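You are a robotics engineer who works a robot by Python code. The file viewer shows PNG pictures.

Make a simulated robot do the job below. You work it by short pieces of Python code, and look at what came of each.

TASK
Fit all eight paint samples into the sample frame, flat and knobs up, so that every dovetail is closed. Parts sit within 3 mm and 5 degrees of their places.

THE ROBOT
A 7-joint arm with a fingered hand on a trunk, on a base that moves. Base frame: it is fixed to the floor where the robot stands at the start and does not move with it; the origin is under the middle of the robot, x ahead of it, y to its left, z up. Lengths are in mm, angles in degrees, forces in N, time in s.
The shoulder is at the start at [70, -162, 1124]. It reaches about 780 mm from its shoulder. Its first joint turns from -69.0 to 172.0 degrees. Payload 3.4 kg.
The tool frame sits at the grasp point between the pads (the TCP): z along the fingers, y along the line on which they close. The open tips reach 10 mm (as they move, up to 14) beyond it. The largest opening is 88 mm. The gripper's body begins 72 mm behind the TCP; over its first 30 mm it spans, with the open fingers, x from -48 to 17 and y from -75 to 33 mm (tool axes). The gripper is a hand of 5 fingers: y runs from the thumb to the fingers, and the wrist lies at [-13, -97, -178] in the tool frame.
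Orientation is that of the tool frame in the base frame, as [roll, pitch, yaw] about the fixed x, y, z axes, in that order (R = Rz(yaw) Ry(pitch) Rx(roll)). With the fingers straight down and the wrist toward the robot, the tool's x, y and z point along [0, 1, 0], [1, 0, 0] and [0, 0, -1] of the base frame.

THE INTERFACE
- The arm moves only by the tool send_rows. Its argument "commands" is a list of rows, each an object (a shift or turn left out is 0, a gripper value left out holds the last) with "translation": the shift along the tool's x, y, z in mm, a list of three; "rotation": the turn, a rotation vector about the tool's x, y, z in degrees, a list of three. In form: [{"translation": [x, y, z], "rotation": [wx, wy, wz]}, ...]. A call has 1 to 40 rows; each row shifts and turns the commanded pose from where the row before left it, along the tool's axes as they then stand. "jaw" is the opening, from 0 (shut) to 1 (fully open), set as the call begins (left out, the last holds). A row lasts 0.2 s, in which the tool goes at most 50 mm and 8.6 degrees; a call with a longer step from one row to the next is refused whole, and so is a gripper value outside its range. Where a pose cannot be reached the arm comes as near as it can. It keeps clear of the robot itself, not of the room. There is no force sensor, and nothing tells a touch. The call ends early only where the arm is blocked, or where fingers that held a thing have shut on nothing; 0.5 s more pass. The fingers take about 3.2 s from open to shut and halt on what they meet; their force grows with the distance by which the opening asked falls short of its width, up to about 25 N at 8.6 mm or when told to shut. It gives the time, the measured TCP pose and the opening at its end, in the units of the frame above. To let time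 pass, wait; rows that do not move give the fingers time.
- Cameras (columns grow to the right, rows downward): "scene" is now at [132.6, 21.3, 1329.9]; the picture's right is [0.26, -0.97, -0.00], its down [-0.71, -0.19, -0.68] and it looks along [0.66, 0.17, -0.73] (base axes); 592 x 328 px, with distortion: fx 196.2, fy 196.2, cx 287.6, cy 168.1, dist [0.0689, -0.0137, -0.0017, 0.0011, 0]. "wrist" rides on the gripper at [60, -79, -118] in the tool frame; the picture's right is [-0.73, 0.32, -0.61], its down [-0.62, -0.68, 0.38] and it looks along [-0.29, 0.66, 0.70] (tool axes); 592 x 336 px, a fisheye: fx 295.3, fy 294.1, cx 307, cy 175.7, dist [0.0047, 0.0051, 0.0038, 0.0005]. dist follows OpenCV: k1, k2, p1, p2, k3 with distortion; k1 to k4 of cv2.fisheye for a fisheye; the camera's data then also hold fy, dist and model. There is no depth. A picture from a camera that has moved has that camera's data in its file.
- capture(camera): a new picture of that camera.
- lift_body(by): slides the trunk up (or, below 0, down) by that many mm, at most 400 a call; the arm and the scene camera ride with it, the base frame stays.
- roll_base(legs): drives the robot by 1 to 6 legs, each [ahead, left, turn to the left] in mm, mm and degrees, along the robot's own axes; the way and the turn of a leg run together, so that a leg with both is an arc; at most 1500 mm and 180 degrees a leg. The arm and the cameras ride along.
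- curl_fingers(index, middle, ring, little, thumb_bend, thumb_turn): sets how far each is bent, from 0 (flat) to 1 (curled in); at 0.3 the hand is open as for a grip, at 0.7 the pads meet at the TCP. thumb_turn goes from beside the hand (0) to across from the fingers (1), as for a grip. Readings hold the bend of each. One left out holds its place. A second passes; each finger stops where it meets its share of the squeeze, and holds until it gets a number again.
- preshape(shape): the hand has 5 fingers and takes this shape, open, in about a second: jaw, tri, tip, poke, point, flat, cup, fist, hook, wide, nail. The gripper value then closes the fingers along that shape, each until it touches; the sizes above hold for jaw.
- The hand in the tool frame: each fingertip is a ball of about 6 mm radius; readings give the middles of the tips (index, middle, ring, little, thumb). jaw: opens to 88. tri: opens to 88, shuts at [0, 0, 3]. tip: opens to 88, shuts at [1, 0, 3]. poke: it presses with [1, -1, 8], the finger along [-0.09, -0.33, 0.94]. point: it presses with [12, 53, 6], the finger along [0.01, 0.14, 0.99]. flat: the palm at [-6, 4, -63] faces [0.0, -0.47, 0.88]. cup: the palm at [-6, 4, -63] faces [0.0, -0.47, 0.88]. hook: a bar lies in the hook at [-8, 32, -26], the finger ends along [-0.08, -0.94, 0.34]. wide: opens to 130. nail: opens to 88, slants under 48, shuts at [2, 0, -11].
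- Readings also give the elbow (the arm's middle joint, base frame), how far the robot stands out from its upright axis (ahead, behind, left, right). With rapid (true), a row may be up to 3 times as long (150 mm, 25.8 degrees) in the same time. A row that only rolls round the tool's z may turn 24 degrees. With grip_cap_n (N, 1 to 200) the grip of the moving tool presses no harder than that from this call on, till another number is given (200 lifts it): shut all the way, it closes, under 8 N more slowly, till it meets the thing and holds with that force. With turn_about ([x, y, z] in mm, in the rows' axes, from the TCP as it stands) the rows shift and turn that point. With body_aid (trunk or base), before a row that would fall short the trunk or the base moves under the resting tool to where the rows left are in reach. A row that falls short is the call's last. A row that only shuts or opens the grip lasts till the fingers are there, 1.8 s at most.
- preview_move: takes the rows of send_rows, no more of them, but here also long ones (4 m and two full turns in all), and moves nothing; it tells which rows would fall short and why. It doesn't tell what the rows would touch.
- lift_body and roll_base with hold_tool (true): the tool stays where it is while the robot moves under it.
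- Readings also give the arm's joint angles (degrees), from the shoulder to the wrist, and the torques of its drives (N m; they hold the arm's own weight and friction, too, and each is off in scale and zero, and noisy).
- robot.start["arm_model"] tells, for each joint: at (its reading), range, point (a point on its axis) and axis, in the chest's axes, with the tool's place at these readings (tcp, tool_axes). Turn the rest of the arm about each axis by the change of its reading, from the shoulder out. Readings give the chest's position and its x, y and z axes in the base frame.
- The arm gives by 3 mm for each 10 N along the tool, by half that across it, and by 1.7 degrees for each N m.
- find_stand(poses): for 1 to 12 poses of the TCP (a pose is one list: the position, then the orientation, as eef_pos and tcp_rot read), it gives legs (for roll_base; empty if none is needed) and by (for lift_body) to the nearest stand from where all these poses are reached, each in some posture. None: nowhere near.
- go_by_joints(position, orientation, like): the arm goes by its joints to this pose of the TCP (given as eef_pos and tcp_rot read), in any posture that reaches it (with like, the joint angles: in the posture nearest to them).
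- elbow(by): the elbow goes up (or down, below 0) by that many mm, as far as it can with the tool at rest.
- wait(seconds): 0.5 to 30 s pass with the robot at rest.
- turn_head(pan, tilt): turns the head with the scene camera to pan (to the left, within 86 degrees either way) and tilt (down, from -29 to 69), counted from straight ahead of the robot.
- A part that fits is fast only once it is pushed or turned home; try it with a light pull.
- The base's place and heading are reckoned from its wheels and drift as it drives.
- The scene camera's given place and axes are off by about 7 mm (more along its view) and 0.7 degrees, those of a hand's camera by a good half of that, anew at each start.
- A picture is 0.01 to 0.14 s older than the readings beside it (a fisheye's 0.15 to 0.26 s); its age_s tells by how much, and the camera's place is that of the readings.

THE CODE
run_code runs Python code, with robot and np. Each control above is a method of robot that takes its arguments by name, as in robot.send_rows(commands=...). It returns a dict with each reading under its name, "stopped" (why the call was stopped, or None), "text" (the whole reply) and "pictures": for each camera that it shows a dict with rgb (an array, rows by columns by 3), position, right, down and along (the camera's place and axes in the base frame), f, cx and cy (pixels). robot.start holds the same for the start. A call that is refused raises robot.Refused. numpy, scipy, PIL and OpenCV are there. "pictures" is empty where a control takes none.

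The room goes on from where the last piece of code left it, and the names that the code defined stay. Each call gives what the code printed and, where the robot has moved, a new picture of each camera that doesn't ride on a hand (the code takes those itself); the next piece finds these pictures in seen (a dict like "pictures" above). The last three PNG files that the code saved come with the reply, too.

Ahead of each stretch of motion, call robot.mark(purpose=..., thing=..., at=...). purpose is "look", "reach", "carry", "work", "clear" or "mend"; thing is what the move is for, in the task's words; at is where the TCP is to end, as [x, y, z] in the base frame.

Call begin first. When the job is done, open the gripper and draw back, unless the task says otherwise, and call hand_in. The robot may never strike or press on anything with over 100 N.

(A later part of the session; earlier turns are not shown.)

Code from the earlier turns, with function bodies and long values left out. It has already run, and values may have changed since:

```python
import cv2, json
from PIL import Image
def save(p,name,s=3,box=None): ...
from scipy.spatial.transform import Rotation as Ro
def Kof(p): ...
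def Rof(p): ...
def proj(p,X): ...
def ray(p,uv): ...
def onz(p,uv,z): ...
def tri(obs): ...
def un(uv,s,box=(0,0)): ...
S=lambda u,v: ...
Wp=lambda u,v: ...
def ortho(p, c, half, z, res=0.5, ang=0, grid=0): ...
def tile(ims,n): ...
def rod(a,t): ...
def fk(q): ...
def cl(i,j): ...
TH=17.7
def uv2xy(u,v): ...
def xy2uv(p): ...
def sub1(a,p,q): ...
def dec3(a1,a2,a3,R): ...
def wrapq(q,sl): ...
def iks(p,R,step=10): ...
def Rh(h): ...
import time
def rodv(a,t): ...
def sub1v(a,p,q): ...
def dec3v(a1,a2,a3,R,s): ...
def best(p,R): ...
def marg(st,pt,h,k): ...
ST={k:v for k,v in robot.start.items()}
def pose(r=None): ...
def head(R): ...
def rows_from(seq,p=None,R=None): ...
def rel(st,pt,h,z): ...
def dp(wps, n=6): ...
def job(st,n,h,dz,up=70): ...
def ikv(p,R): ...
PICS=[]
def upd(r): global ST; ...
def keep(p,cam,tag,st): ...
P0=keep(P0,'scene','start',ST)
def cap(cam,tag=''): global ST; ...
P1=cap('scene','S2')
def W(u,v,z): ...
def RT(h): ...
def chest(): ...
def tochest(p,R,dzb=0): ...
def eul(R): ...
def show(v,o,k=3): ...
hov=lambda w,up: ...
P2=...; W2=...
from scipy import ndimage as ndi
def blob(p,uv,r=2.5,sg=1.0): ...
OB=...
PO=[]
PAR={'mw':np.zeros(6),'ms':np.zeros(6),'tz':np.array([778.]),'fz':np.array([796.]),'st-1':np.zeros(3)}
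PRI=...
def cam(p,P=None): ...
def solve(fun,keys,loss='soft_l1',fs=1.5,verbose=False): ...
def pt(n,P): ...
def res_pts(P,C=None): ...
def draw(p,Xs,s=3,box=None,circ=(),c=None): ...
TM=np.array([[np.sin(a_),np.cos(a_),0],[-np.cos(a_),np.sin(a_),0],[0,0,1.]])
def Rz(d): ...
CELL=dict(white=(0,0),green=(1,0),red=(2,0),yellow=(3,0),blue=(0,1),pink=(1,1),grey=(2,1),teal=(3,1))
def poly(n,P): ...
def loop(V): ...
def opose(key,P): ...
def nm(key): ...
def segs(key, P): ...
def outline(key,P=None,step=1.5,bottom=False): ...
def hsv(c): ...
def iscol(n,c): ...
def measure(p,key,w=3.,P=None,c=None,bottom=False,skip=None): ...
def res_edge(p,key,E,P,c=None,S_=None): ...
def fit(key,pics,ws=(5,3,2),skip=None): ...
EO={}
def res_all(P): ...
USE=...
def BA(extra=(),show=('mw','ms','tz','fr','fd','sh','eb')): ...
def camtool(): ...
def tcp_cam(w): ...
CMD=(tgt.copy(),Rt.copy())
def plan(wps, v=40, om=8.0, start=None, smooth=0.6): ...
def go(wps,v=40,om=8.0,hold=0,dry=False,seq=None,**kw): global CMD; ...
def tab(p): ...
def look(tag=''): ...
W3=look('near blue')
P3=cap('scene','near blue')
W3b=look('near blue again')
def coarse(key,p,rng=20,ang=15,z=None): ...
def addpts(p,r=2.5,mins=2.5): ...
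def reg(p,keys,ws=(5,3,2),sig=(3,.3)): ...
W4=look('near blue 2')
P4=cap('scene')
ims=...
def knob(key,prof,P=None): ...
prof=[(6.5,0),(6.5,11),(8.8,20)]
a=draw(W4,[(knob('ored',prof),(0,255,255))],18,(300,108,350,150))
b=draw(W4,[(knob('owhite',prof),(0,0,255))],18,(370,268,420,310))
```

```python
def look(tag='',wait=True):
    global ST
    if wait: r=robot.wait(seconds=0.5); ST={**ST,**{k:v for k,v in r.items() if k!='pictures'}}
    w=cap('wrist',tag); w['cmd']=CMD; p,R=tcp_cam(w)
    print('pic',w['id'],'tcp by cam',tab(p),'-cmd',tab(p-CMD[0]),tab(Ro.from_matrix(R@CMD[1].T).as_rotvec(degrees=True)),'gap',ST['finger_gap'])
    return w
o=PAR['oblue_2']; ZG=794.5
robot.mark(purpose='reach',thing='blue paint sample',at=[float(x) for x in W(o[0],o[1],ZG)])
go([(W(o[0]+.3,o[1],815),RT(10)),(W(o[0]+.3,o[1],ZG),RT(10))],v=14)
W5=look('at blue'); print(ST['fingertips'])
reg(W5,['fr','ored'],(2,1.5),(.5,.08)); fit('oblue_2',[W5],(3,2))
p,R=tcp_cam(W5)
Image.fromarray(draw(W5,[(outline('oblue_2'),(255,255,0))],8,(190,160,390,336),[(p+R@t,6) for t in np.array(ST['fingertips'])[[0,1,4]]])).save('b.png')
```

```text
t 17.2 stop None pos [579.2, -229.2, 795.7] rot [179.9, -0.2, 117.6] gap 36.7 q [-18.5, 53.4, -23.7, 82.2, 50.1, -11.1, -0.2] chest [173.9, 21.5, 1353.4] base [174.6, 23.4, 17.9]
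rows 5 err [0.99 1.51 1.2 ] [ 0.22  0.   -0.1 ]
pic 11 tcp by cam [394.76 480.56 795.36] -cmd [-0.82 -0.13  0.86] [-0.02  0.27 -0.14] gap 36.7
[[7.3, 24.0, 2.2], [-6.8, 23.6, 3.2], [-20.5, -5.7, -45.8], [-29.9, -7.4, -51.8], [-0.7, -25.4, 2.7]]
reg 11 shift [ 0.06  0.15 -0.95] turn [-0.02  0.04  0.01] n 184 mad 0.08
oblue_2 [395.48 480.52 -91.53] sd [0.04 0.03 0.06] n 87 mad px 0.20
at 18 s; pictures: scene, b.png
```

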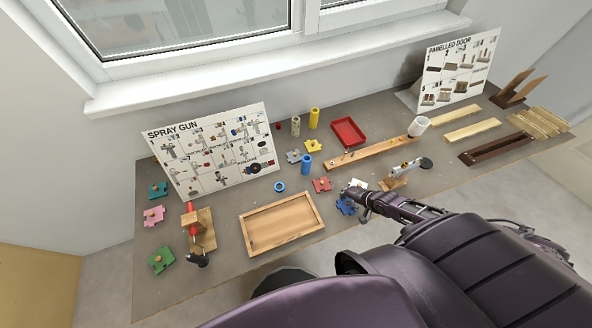

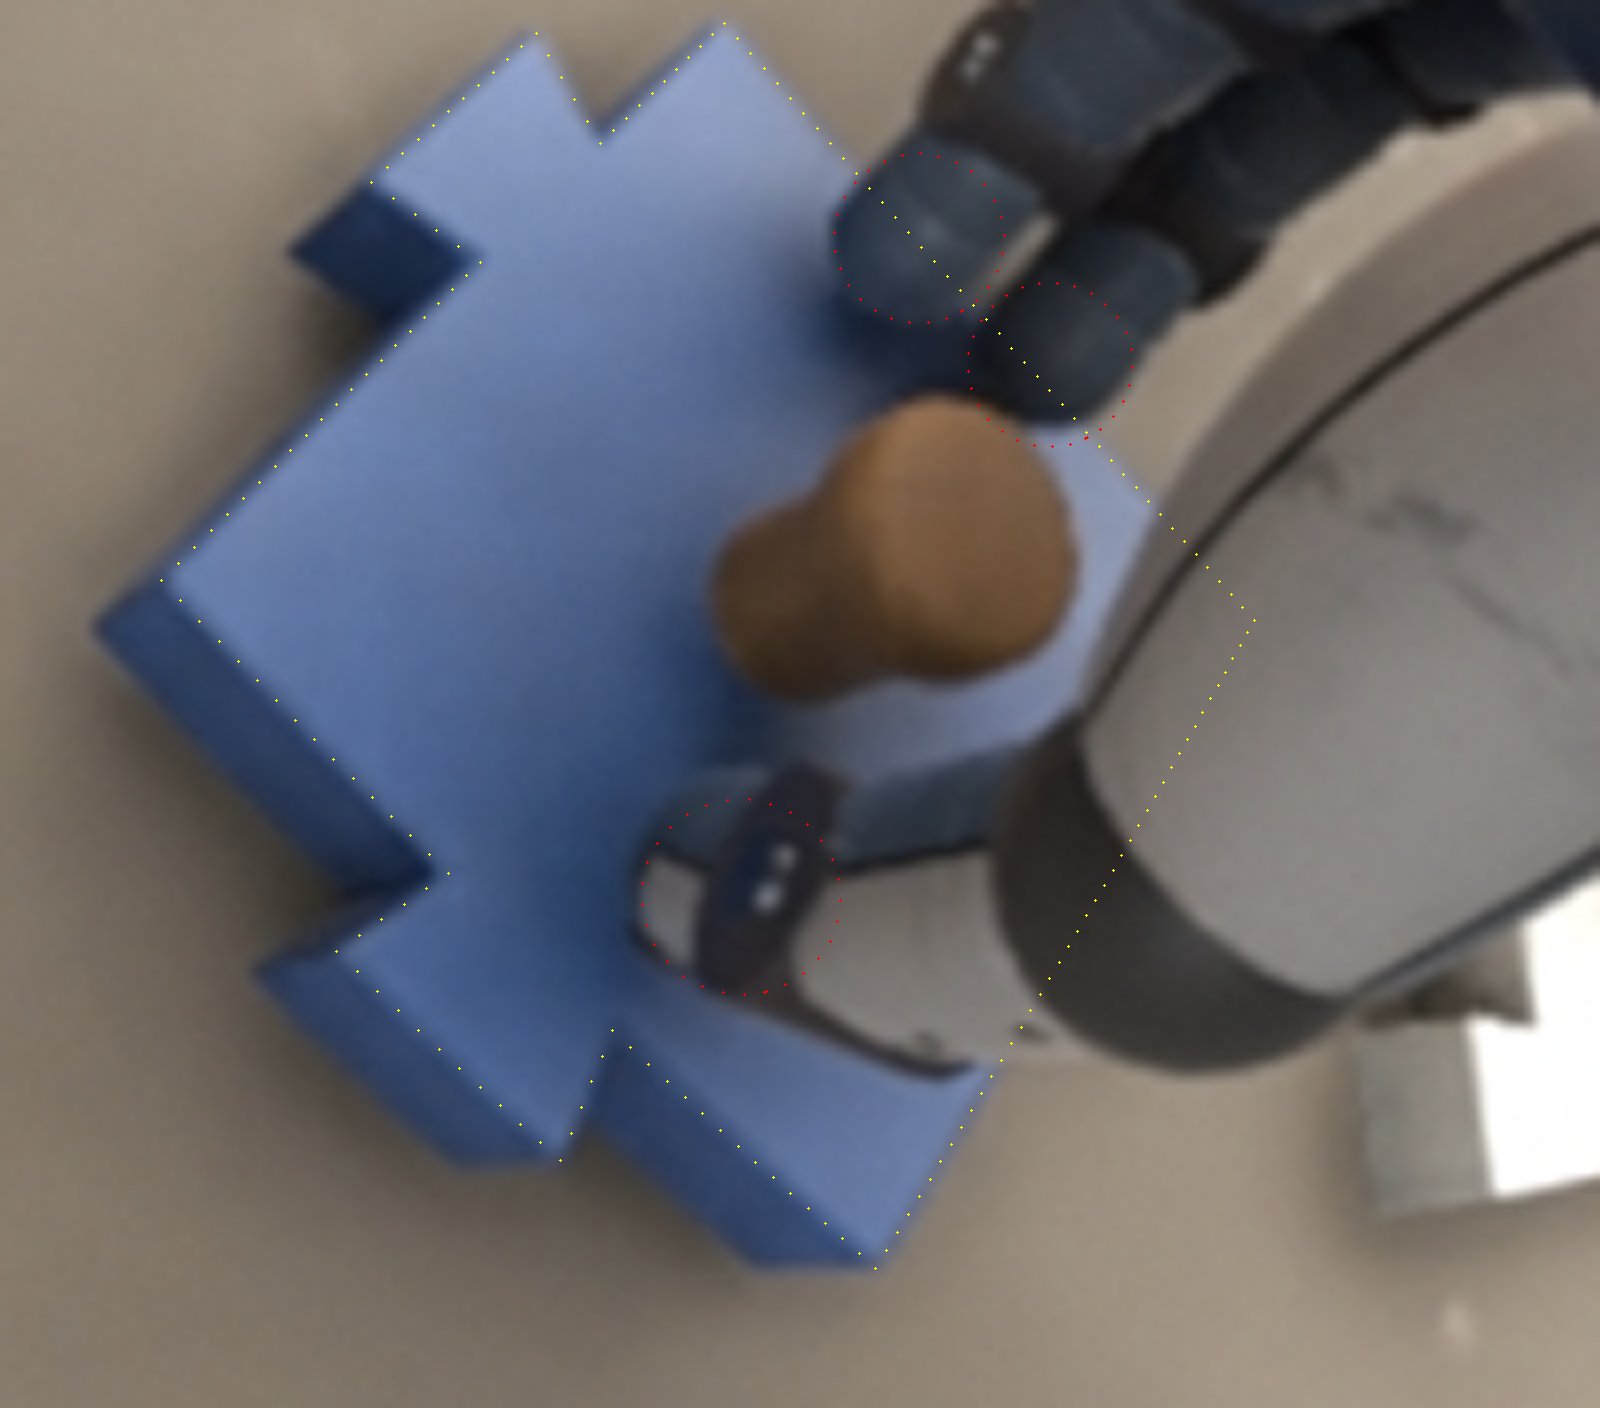

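```python
upd(robot.send_rows(commands=[{}],jaw=0,grip_cap_n=12))
W6=look('blue gripped'); print(ST['fingertips'],ST['bend'])
for k in('fr','ored','owhite','oblue_2'): USE[k].append(W5['id'])
JS=(.5,.06); addpts(W5,1.5)
BA(['oblue_2','j9','j11'])
def hfit(n,w,init,ws=(4,2.5,1.5),sig=(3,3,1.5,5,5,5),pics=None):
    key='h'+n; PAR[key]=np.array(init,float); PRI[key]=(PAR[key].copy(),np.array(sig,float)); pics=pics or [w]; C=[cam(p) for p in pics]
    for x in ws:
        Es=[measure(p,key,x,c=c,bottom=x<2) for p,c in zip(pics,C)]
        f=lambda P:np.concatenate([res_edge(p,key,E,P,c) for p,E,c in zip(pics,Es,C) if E is not None])
        sd,_=solve(f,[key],'cauchy' if x<=3 else 'soft_l1')
    r=f(PAR); print(key,PAR[key],'sd',sd[key],'n',len(r),'mad %.2f'%(np.median(np.abs(r))*.3)); return Es[0]
reg(W6,['fr','ored'],(2,1.5),JS)
o=PAR['oblue_2']; zt=PAR['tz'][0]+PAR['sh'][8]; print(zt)
hfit('blue',W5,[o[0],o[1],zt,o[2],0,0])
E=hfit('blue',W6,[o[0],o[1],zt,o[2],0,0],(8,6,4,2.5,1.5))
p,R=tcp_cam(W6)
Image.fromarray(draw(W6,[(outline('hblue'),(255,255,0))],8,(190,150,390,336),[(p+R@t,6) for t in np.array(ST['fingertips'])[[0,1,4]]])).save('b.png')
```

```text
t 19.9 stop None pos [577.4, -231.0, 794.9] rot [179.8, -0.1, 117.6] gap 4.1 q [-18.4, 53.6, -23.9, 82.1, 50.4, -10.8, -0.2] chest [173.8, 21.2, 1353.3] base [174.6, 23.4, 17.9]
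pic 12 tcp by cam [395.52 481.32 794.47] -cmd [-0.06  0.63 -0.03] [ 0.17  0.24 -0.13] gap 4.2
[[8.6, 4.7, 3.7], [-8.4, 3.6, 1.7], [-19.6, -6.3, -52.9], [-30.2, -4.9, -58.5], [-0.5, -12.5, 2.1]] [0.69, 0.71, 1.0, 1.0, 0.64, 1.0]
[]
mw [ 1.42  0.78 -1.    0.2  -0.02  0.03] [2.25 1.49 2.08 0.06 0.05 0.07]
ms [ 3.51 -0.2  12.67 -0.15 -0.06  0.03] [1.61 2.08 2.45 0.09 0.07 0.09]
tz [767.83] [2.69]
fr [124.27 517.15  -0.46 787.79] [1.47 1.38 0.09 2.68]
fd [132.32  66.35  13.64  12.28] [0.16 0.09 0.04 0.09]
sh [32.28  8.16  9.    8.88  8.42  4.2   1.6   2.34 14.63] [0.05 0.05 0.03 0.05 0.04 0.12 0.11 0.15 0.06]
eb [0.56 0.21] [0.05 0.11]
oblue_2 [395.25 480.75 -91.46] [1.54 1.45 0.1 ]
j9 [-0.12 -0.04 -0.17 -0.   -0.05  0.02] [0.28 0.29 0.28 0.03 0.04 0.03]
j11 [-0.4   0.1   0.6   0.01 -0.04 -0.01] [0.29 0.32 0.31 0.04 0.04 0.03]
cost 449.3396586531444 time 5.243474721908569
reg 12 shift [-0.1  -0.81  0.33] turn [0.03 0.04 0.01] n 184 mad 0.08
782.4600788282885
hblue [395.37 480.84 782.21 -91.39   0.05   0.38] sd [0.05 0.06 0.12 0.08 0.12 0.17] n 129 mad 0.15
hblue [395.15 481.33 782.05 -90.75   0.27   0.47] sd [0.06 0.06 0.12 0.09 0.12 0.17] n 140 mad 0.25
at 20 s; pictures: scene, b.png
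```

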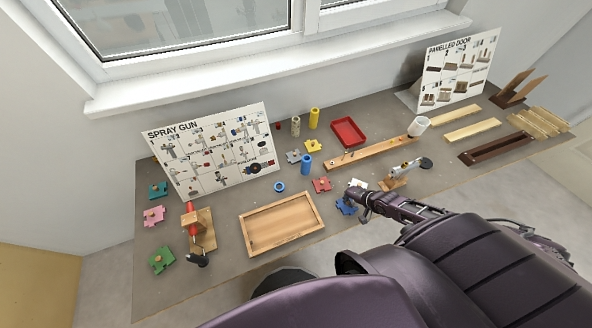

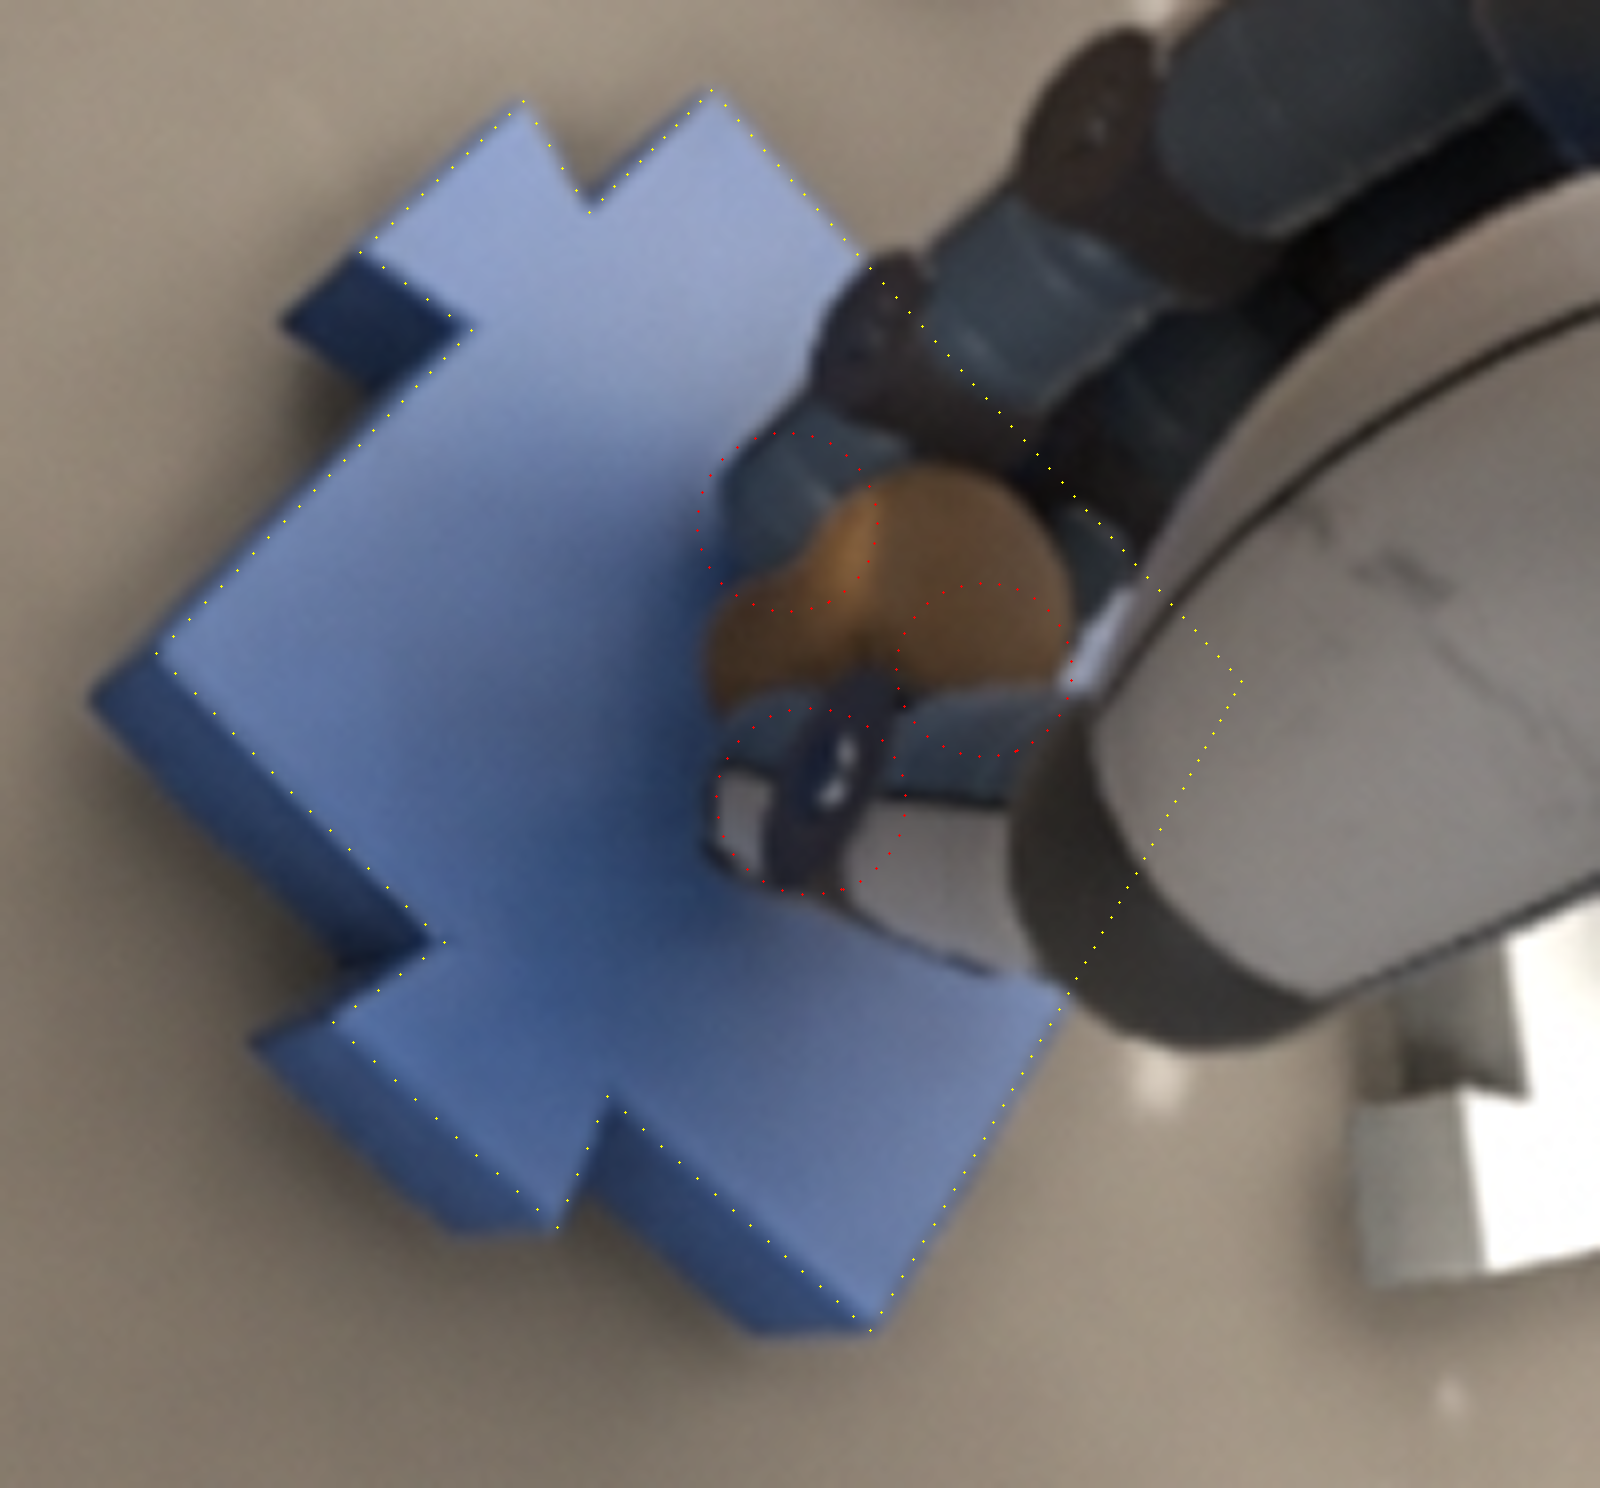

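```python
GAM=2.2
def measure(p,key,w=3.,P=None,c=None,bottom=False,skip=None):
    P=P or PAR; c=c or cam(p,P); S_=segs(key,P); n=len(S_)//2; I=[];T=[]; gam=GAM if p['cam']=='wrist' else 1.4
    if p.get('gam')!=gam: p['gam']=gam; p['sp']=[ndi.spline_filter(ndi.gaussian_filter((p['rgb'][...,k]/255.)**gam,.5)) for k in range(3)]
    for i,(a,b) in enumerate(S_):
        if skip and i%n in skip: continue
        if min((a-c['position'])@c['along'],(b-c['position'])@c['along'])<(-100 if p['cam']=='wrist' else 100): continue
        L=np.linalg.norm(np.diff(proj(c,[a,b]),axis=0))
        if L<4.5: continue
        k=max(1,min(60,int((L-4)/2.5))); t=(2+(np.arange(k)+.5)/k*(L-4))/L; I+=[i]*k; T+=list(t)
    if not I: return None
    I=np.array(I);T=np.array(T); A=S_[I,0];D=S_[I,1]-A; X=A+D*T[:,None]; D/=np.linalg.norm(D,axis=1,keepdims=True)
    out=np.cross(D,[0,0,1.]); uv=proj(c,X); tg=proj(c,X+D*.2)-uv; tg/=np.linalg.norm(tg,axis=1,keepdims=True); N=np.c_[tg[:,1],-tg[:,0]]; N*=np.sign(((proj(c,X+out*.2)-uv)*N).sum(1))[:,None]
    isb=I>=n; J=(I+n)%(2*n); wall=((proj(c,S_[J,0]+(S_[J,1]-S_[J,0])*T[:,None])-uv)*N).sum(1)*np.where(isb,-1,1)
    s=np.arange(-w-4,w+4.01,.25); G=uv[:,None]+N[:,None]*s[None,:,None]
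    smp=lambda G,t:np.mean([np.stack([ndi.map_coordinates(sp,[G[...,1]+o*t[...,1],G[...,0]+o*t[...,0]],prefilter=False,mode='nearest') for sp in p['sp']],-1) for o in(-.8,0,.8)],0).clip(1e-5)
    lin=smp(G,tg[:,None]); topc=smp(uv-N*(np.maximum(wall,0)*isb+w+1.5)[:,None],tg); prof=255*lin**(1/gam)
    g=np.linalg.norm(np.gradient(lin,axis=1),axis=2); gs=np.linalg.norm(np.gradient(prof,axis=1),axis=2)*4
    H,Wd=p['rgb'].shape[:2]; col=iscol(nm(key),prof.reshape(-1,3)).reshape(g.shape); tcol=iscol(nm(key),255*topc**(1/gam)); R=[]
    own=proj(c,outline(key,P,3)).astype(np.float32) if key!='fr' else None; occ=p.get('occ',{}).get(key)
    for k in range(len(I)):
        if not(4<uv[k,0]<Wd-5 and 4<uv[k,1]<H-5): continue
        if occ is not None and occ[int(round(uv[k,1])),int(round(uv[k,0]))]: continue
        thin=.3<wall[k]<4; gk=g[k]
        if isb[k]:
            if wall[k]<=.3 or (not thin and not bottom): continue
            if own is not None and cv2.pointPolygonTest(own,tuple(map(float,uv[k]+2*N[k])),True)>-1.9: continue
            if thin:
                if not tcol[k] or p['cam']!='wrist': continue
                t=topc[k]/np.linalg.norm(topc[k]); o=lin[k,-8]-t*(t@lin[k,-8])
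                if np.linalg.norm(o)<.2*np.linalg.norm(topc[k]): continue
                gk=np.gradient(lin[k]@o)
        elif thin: continue
        pk=[j for j in range(16,len(s)-16) if gk[j]>=gk[j-1] and gk[j]>gk[j+1] and gk[j]>0 and gs[k,j]>8 and (isb[k] or col[k,j-7])]
        if not pk: continue
        j=max(pk,key=lambda j:gk[j]*np.exp(-.5*(s[j]/w)**2)); o=s[j]+.125*(gk[j-1]-gk[j+1])/(gk[j-1]-2*gk[j]+gk[j+1])
        li,lo=prof[k,j-7].mean(),prof[k,j+7].mean()
        if prof[k,j+14].mean()<4: continue
        R.append((I[k],T[k],*(uv[k]+N[k]*o),*N[k],0 if thin else (li-lo)/(li+lo)))
    return np.array(R) if R else None
BA(show=());BA(['oblue_2'])
reg(W6,['fr','ored'],(2,1.5),JS)
o=PAR['oblue_2']; zt=PAR['tz'][0]+PAR['sh'][8]; print(zt)
E=hfit('blue',W5,[o[0],o[1],zt,o[2],0,0])
def byedge(p,key,E):
    r=res_edge(p,key,E,PAR)*.3; print([(int(i),int((E[:,0]==i).sum()),round(float(np.median(r[E[:,0]==i])),2)) for i in np.unique(E[:,0])])
byedge(W5,'hblue',E)
E=hfit('blue',W6,[o[0],o[1],zt,o[2],0,0],(4,2.5,1.5)); byedge(W6,'hblue',E)
def cell(n):
    i,j=CELL[n]; f=PAR['fr']; pit=PAR['fd'][0]-PAR['fd'][1]; d=Rz(f[2])@[(i-1.5)*pit,(j-.5)*pit,0]
    return np.array([f[0]+d[0],f[1]+d[1],f[2]])
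c=cell('blue'); print(c)
go([(W(395,481,835),RT(10)),(W(c[0],c[1],835),RT(100)),(W(c[0],c[1],800),RT(100))],dry=True);
```

```text
cost 560.3050066127928 time 6.20900821685791
mw [ 1.7   1.06 -0.8   0.2  -0.04  0.02] [2.26 1.5  2.09 0.06 0.05 0.07]
ms [ 3.85 -0.65 12.85 -0.18 -0.06  0.02] [1.63 2.11 2.46 0.09 0.07 0.09]
tz [767.78] [2.69]
fr [124.69 517.08  -0.45 787.79] [1.49 1.39 0.09 2.69]
fd [132.29  66.24  13.68  12.23] [0.17 0.09 0.04 0.08]
sh [32.21  8.17  9.08  8.86  8.41  4.11  1.53  2.35 14.72] [0.05 0.05 0.04 0.06 0.04 0.13 0.11 0.15 0.06]
eb [-0.26  0.21] [0.05 0.18]
oblue_2 [395.41 480.83 -91.3 ] [1.55 1.46 0.1 ]
cost 554.3042250057559 time 4.580896854400635
reg 12 shift [-0.22 -0.82  0.23] turn [0.06 0.03 0.  ] n 238 mad 0.09
782.4974387883975
hblue [395.23 480.76 782.62 -90.96  -0.15   0.65] sd [0.05 0.06 0.12 0.07 0.11 0.15] n 140 mad 0.17
[(1, 4, 0.11), (3, 5, 0.31), (5, 18, -0.12), (6, 5, -0.03), (7, 13, -0.04), (8, 5, -0.07), (9, 16, 0.31), (10, 8, -0.01), (11, 5, 0.13), (14, 5, -0.14), (15, 4, -0.03), (16, 11, 0.19), (17, 17, 0.21), (18, 2, -0.26), (19, 12, -0.1), (21, 10, 0.0)]
hblue [394.84 481.18 782.63 -90.4    0.06   0.39] sd [0.05 0.05 0.1  0.07 0.11 0.13] n 160 mad 0.22
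[(1, 4, -0.07), (2, 6, 0.51), (3, 5, 0.52), (5, 18, -0.49), (6, 5, -0.09), (7, 13, 0.27), (8, 5, -0.11), (9, 16, 0.33), (10, 16, -0.03), (11, 10, 0.04), (14, 5, 0.03), (15, 4, 0.08), (16, 12, 0.08), (17, 17, 0.14), (18, 2, 0.06), (19, 12, -0.06), (21, 10, -0.57)]
[ 25.87 550.88  -0.45]
15 every row is in reach
fingertips at the last pose, as now bent (base frame): [[523.0, 144.0, 796.0], [538.0, 150.0, 798.0], [553.0, 147.0, 853.0], [562.0, 152.0, 858.0], [539.0, 131.0, 798.0]]
at 20 s; pictures: scene
```

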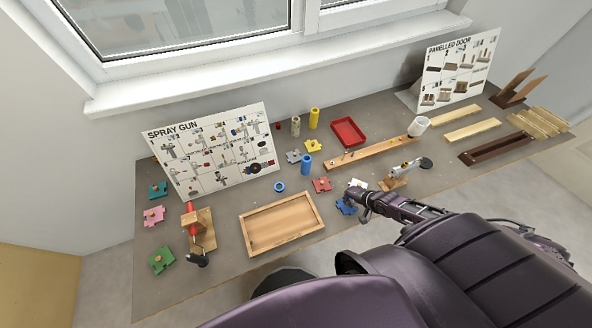

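```python
GAM=1.8
robot.mark(purpose='carry',thing='blue paint sample',at=[float(x) for x in W(c[0],c[1],802)])
h=PAR['hblue']; d=h[:3]-tab(CMD[0]); turn=c[2]-h[3]; d2=Rz(turn)@d; print(d,turn)
zh=PAR['fr'][3]+PAR['sh'][8]+6-d[2]
t0=tab(CMD[0]); t1=np.r_[c[:2]-d2[:2],zh]
seq=plan([(W(t0[0],t0[1],812),RT(10))],v=10)
seq+=plan([(W(t0[0]-15,t0[1],845),RT(10)),(W(t1[0]+15,t1[1]-3,840),RT(10+turn)),(W(*t1),RT(10+turn))],v=36,start=seq[-1])
go(None,seq=seq)
W7=look('blue over place')
def held_init(n,wprev,w):
    t,R=opose('h'+n,PAR); c0=cam(wprev); c1=cam(w); M=TM.T@Rof(c1)@Rof(c0).T@TM
    t=M@(t-tab(c0['position']))+tab(c1['position']); R=M@R; return np.r_[t,rsplit(R)]
def rsplit(R):
    z=R[:,2]; ax=np.cross([0,0,1.],z); rv=ax/max(np.linalg.norm(ax),1e-12)*np.degrees(np.arccos(min(1,z[2]))); Y=Ro.from_rotvec(rv,degrees=True).as_matrix().T@R
    return np.array([np.degrees(np.arctan2(Y[1,0],Y[0,0])),rv[0],rv[1]])
reg(W7,['fr'],(8,5,3,1.5),(3,.1))
i0=held_init('blue',W6,W7); print('rigid',i0)
E=hfit('blue',W7,i0,(6,4,2.5,1.5)); byedge(W7,'hblue',E)
Image.fromarray(draw(W7,[(outline(k,step=3),(255,255,0)) for k in('fr','hblue')],3)).save('a.png')
Image.fromarray(draw(W7,[(outline('hblue'),(255,255,0)),(outline('fr'),(0,255,255))],7,(170,130,390,336))).save('b.png')
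```

```text
[ -0.74   0.49 -11.87] 89.94838999721661
t 25.0 stop None pos [534.6, 144.2, 820.4] rot [-180.0, 0.0, -152.3] gap 3.8 q [31.0, 21.8, -66.1, 71.9, 76.2, -52.8, -71.0] chest [175.3, 22.9, 1353.2] base [174.6, 23.4, 17.9]
rows 17 err [1.08 1.61 0.02] [-0.   -0.    0.05]
pic 13 tcp by cam [ 25.67 553.37 819.87] -cmd [-0.7   1.76 -0.5 ] [ 0.03 -0.03 -0.01] gap 3.7
reg 13 shift [ 3.44 -0.04 -0.39] turn [ 0.05 -0.05 -0.04] n 133 mad 0.11
rigid [ 28.76 553.19 807.3   -0.37  -0.04  -0.25]
hblue [ 27.58 554.83 805.77   3.54   0.61  -0.87] sd [0.06 0.06 0.13 0.09 0.18 0.13] n 148 mad 0.15
[(1, 3, -0.04), (3, 5, 0.17), (5, 18, -0.08), (6, 5, -0.79), (7, 13, 0.11), (8, 5, 0.02), (9, 15, 0.09), (10, 15, 0.11), (11, 1, -0.57), (12, 1, 0.11), (14, 4, -1.3), (15, 4, 0.75), (16, 18, 0.41), (17, 16, -0.1), (18, 4, -1.1), (19, 12, -0.13), (21, 9, -0.11)]
at 26 s; pictures: scene, a.png, b.png
```

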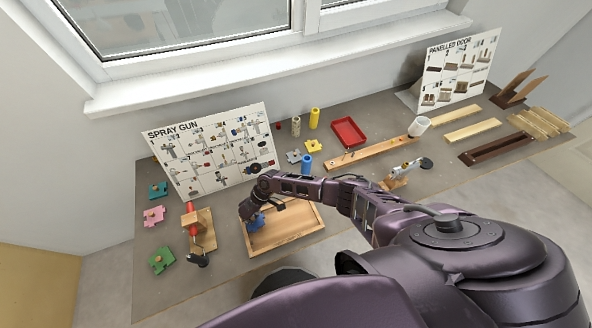

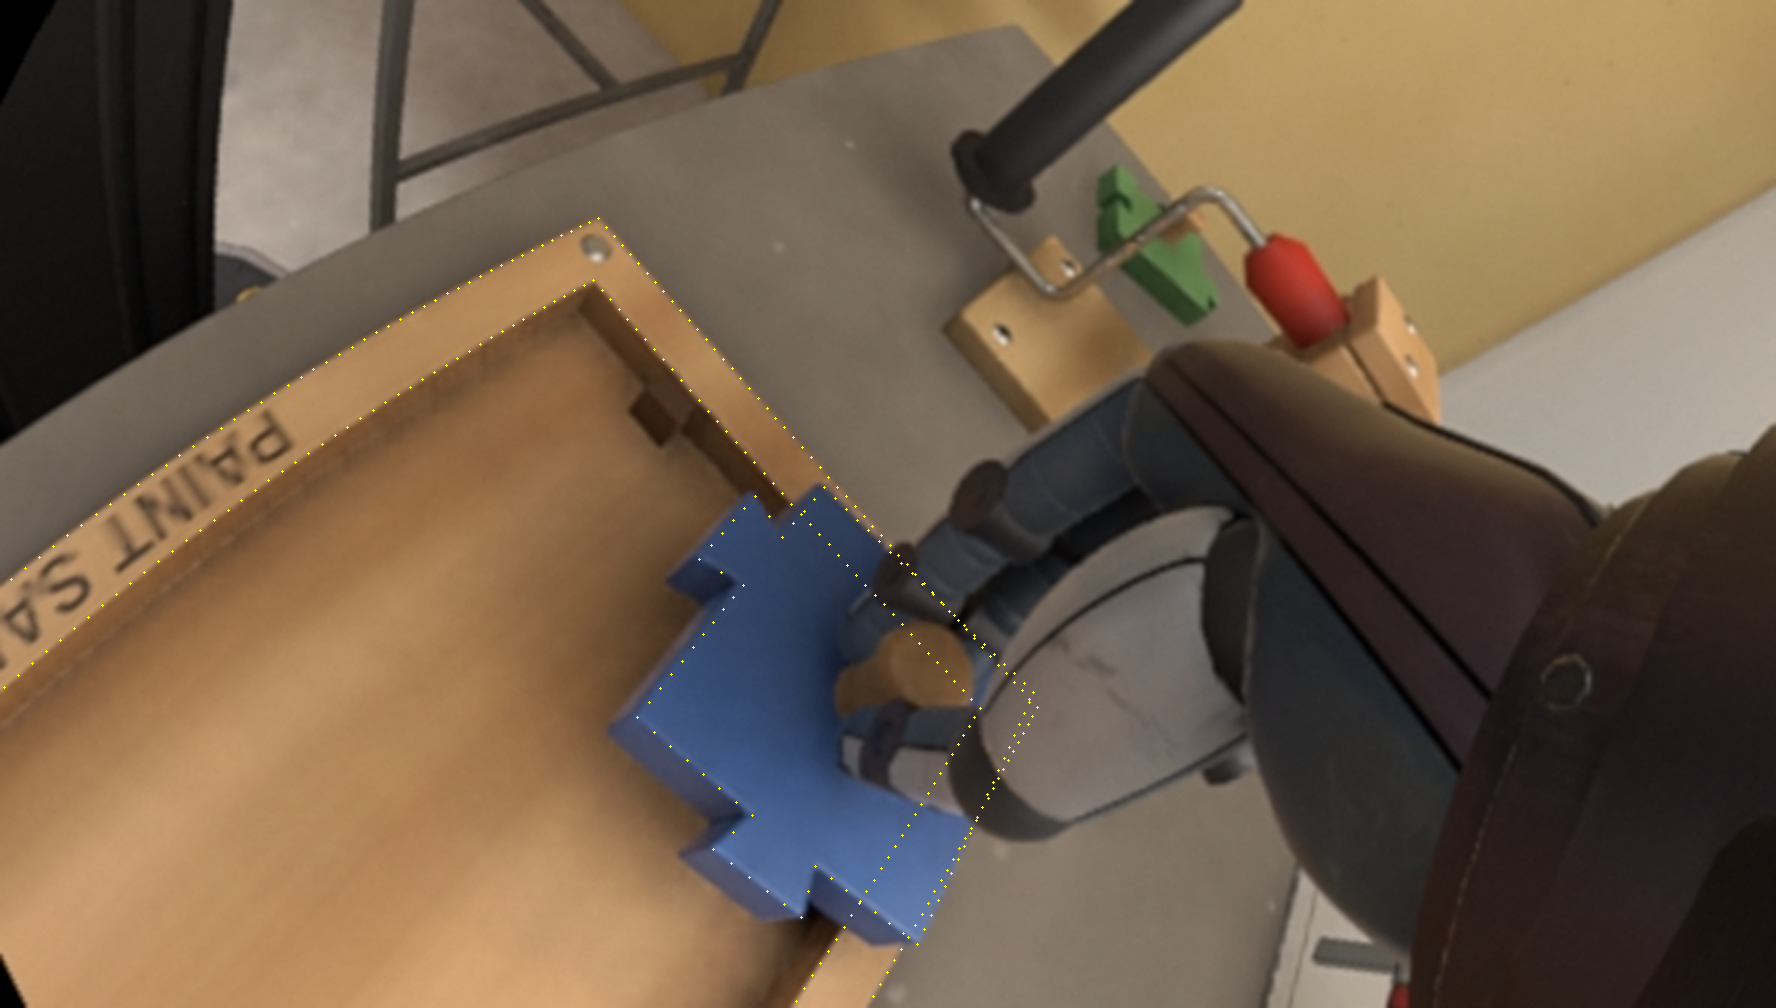

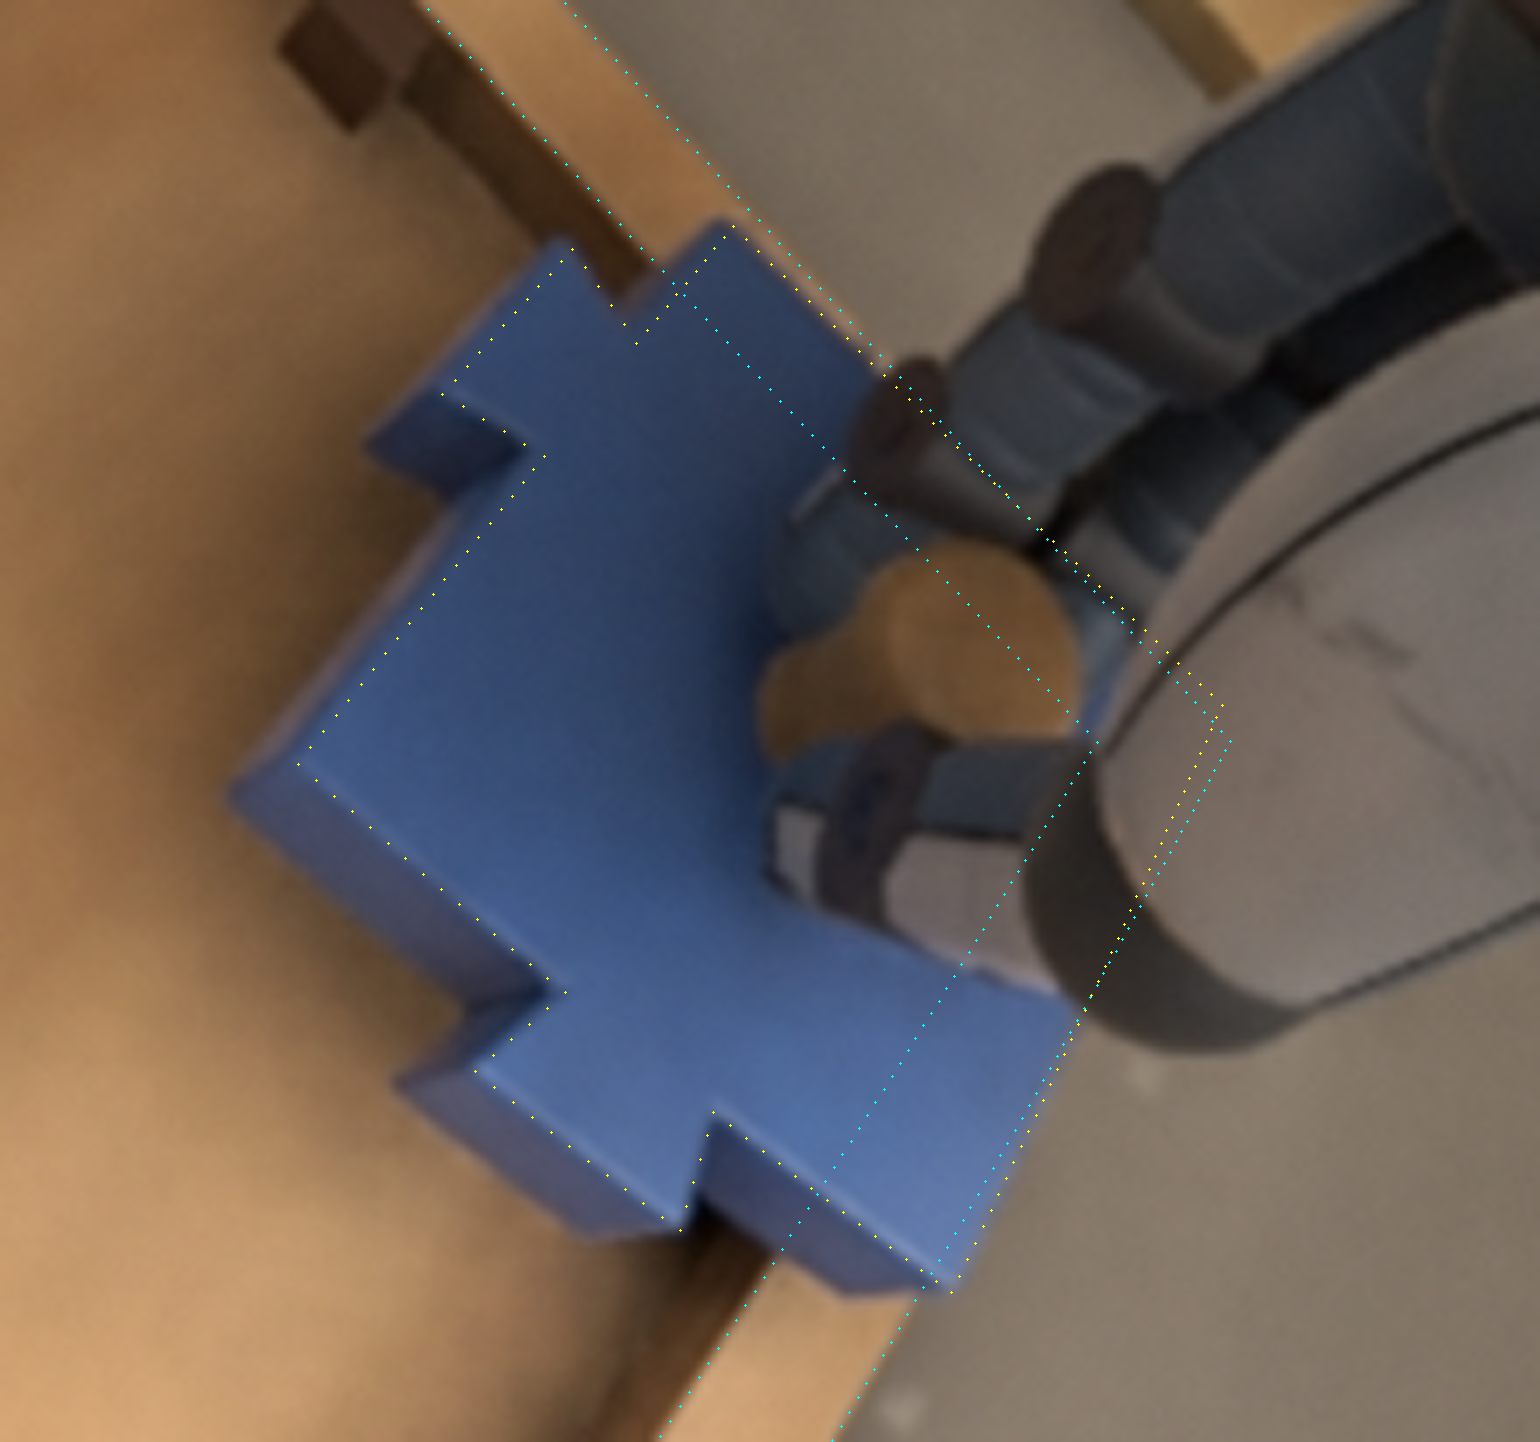

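```python
def iscol(n,c):
    h,s,v=hsv(c).T; hd=lambda a:np.abs((h-a+180)%360-180)
    return dict(r=(hd(28)<9)&(s>.28)&(v>.35),blue=(hd(222)<18)&(s>.22)&(v>.2),red=(hd(0)<11)&(s>.3)&(v>.2),green=(hd(105)<28)&(s>.22)&(v>.15),yellow=(hd(50)<10)&(s>.38)&(v>.3),
      pink=(hd(346)<16)&(s>.15)&(v>.3),teal=(hd(178)<20)&(s>.25)&(v>.12),white=(s<.18)&(v>.52),grey=(s<.14)&(v>.2))[n]
_m0=measure
def measure(p,key,w=3.,P=None,c=None,bottom=False,skip=None):
    P=P or PAR; c=c or cam(p,P); E=_m0(p,key,w,P,c,bottom,skip)
    if E is None: return None
    S_=segs(key,P); n=len(S_)//2; I=E[:,0].astype(int); D=S_[I,1]-S_[I,0]; X=S_[I,0]+D*E[:,1:2]; D/=np.linalg.norm(D,axis=1,keepdims=True)
    out=np.cross(D,[0,0,1.]); V=X-c['position']; m=np.cross(D,V); m/=np.linalg.norm(m,axis=1,keepdims=True)
    sc=np.abs(((proj(c,X+m*.1)-proj(c,X))*E[:,4:6]).sum(1))*10; facing=(out*V).sum(1)<0; sil=(I>=n)|~facing
    bev=(np.abs((m*out).sum(1))+np.abs(m[:,2])-1)*sc*sil
    if key=='fr': bev*=I<n; wt=np.where(I>=n,.4,1.)
    else: wt=np.where(sil,1,np.clip(E[:,6]*2,.25,.7))
    return np.c_[E,bev,wt]
PAR['bv']=np.array([.5,.3]); PRI['bv']=(PAR['bv'].copy(),np.ones(2)*.7)
def res_edge(p,key,E,P,c=None,S_=None):
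    c=c or cam(p,P); S_=segs(key,P) if S_ is None else S_; I=E[:,0].astype(int); X=S_[I,0]+(S_[I,1]-S_[I,0])*E[:,1:2]
    return (((proj(c,X)-E[:,2:4])*E[:,4:6]).sum(1)+P['eb'][int(p['cam']=='scene')]*E[:,6]-P['bv'][int(key=='fr')]*E[:,7])*E[:,8]/(.3 if p['cam']=='wrist' else .45)
def byedge(p,key,E):
    r=res_edge(p,key,E,PAR)*.3/E[:,8]; print([(int(i),int((E[:,0]==i).sum()),round(float(np.median(r[E[:,0]==i])),2)) for i in np.unique(E[:,0])])
def BA(extra=(),show=('mw','ms','tz','fr','fd','sh','eb','bv')):
    t=time.time(); EO.clear()
    for k,ids in USE.items():
        for i in ids: EO[i,k]=measure(PICS[i],k,1.5,bottom=PICS[i]['cam']=='wrist')
    ids={i for _,i,_ in PO}|{i for i,_ in EO}
    for i in ids:
        if 'j%d'%i not in PAR: PAR['j%d'%i]=np.zeros(6)
        PRI['j%d'%i]=(np.zeros(6),np.r_[[JS[0]]*3,[JS[1]]*3])
    keys=['mw','ms','tz','fz','fd','sh','eb','bv']+[k for k in PAR if k[:2]=='st' or k[0]=='p']+list(USE)+['j%d'%i for i in sorted(ids)]
    sd,c=solve(res_all,keys,'cauchy')
    for k in list(show)+list(extra): print(k,PAR[k],sd[k])
    print('cost',c,'time',time.time()-t)
USE['fr']+=[12,13]; USE['ored']+=[12]; USE['ogreen']+=[13]; USE['hblue']=[13]
PAR['oblue_3']=np.array([395,481.2,-90.6]); USE['oblue_3']=[12]
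addpts(W7,3,1.2)
BA(show=()); BA(['hblue','oblue_2','oblue_3','j11','j12','j13'])
for k,i in(('hblue',13),('oblue_3',12),('oblue_2',11),('oblue_2',9),('fr',13)): byedge(PICS[i],k,EO[i,k])
hb=PAR['hblue'].copy(); o=PAR['oblue_3']; PAR['hblue']=np.r_[o[:2],PAR['tz'][0]+PAR['sh'][8],o[2],0,0]; print('rigid',held_init('blue',W6,W7)); PAR['hblue']=hb
Image.fromarray(draw(W7,[(outline('hblue',bottom=True),(255,255,0)),(outline('fr'),(0,255,255))],8,(190,140,360,330))).save('b.png')
```

```text
[('tB', [-0.5, 0.2]), ('tM', [-0.3, -0.3])]
cost 587.7848609981468 time 7.9582839012146
mw [ 0.14  1.02 -3.49  0.18  0.05  0.1 ] [0.88 0.61 0.98 0.05 0.04 0.06]
ms [ 2.72  1.11 10.29 -0.11 -0.03  0.08] [0.79 1.27 1.29 0.09 0.07 0.08]
tz [768.64] [1.31]
fr [123.23 515.51  -0.53 788.61] [0.4  0.4  0.07 1.31]
fd [132.3   66.38  13.76  12.13] [0.15 0.08 0.07 0.11]
sh [32.18  8.2   9.16  8.91  8.36  4.21  1.77  2.33 14.52] [0.05 0.04 0.03 0.06 0.05 0.13 0.13 0.12 0.12]
eb [0.02 0.23] [0.05 0.18]
bv [-0.36  0.2 ] [0.16 0.16]
hblue [ 26.71 553.51 806.79   3.43   0.44  -0.49] [0.44 0.43 1.3  0.12 0.19 0.15]
oblue_2 [394.06 478.68 -91.44] [0.5  0.52 0.09]
oblue_3 [393.78 479.1  -90.99] [0.51 0.52 0.11]
j11 [-0.36 -0.01  0.88  0.01 -0.04 -0.01] [0.25 0.27 0.25 0.03 0.04 0.03]
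j12 [-0.22 -0.01 -0.54  0.01  0.   -0.01] [0.27 0.27 0.25 0.03 0.04 0.04]
j13 [-0.27  0.25  0.01 -0.05  0.02  0.05] [0.41 0.45 0.39 0.04 0.04 0.04]
cost 603.5638038329797 time 7.497344493865967
[(1, 3, 0.31), (3, 5, 0.14), (5, 18, 0.02), (6, 5, -0.72), (7, 13, 0.36), (8, 5, 0.06), (9, 15, 0.22), (10, 15, 0.09), (11, 10, -0.06), (12, 1, 0.16), (14, 6, -1.27), (15, 4, 0.57), (16, 18, 0.38), (17, 16, -0.13), (18, 4, -1.06), (19, 12, -0.06), (21, 9, 0.0)]
[(1, 4, 0.07), (2, 9, 0.98), (3, 5, 0.49), (5, 18, -0.61), (7, 13, 0.36), (8, 5, -0.4), (9, 16, 0.55), (10, 16, 0.13), (11, 10, -0.12), (15, 4, 0.11), (16, 12, -0.01), (17, 17, 0.13), (18, 2, 0.65), (19, 12, 0.01), (21, 10, -0.16)]
[(1, 4, 0.11), (2, 9, 0.87), (3, 5, 0.44), (5, 18, -0.18), (6, 4, 0.29), (7, 13, -0.01), (8, 5, -0.3), (9, 16, 0.2), (10, 9, 0.16), (11, 9, 0.02), (15, 4, 0.12), (16, 11, 0.02), (17, 16, 0.1), (18, 2, -0.19), (19, 12, -0.04), (21, 10, -0.03)]
[(0, 6, 0.17), (1, 4, 0.03), (3, 4, 0.12), (4, 17, 0.21), (5, 14, -0.31), (6, 4, 0.23), (7, 7, 0.28), (8, 2, -0.08), (9, 4, 0.19), (10, 17, 0.08), (11, 18, -0.11), (12, 1, -0.24), (14, 7, -0.0), (15, 3, -0.08), (16, 13, -0.16), (17, 13, -0.05), (18, 3, 0.05), (19, 7, -0.04)]
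[(0, 30, -0.06), (2, 2, -0.01), (3, 37, -0.04), (4, 3, 0.03), (6, 32, -0.07), (7, 31, -0.1), (12, 3, -0.02), (14, 6, -0.15), (15, 28, 0.29)]
rigid [ 27.84 552.09 808.02  -1.02   0.26  -0.22]
at 26 s; pictures: b.png
```

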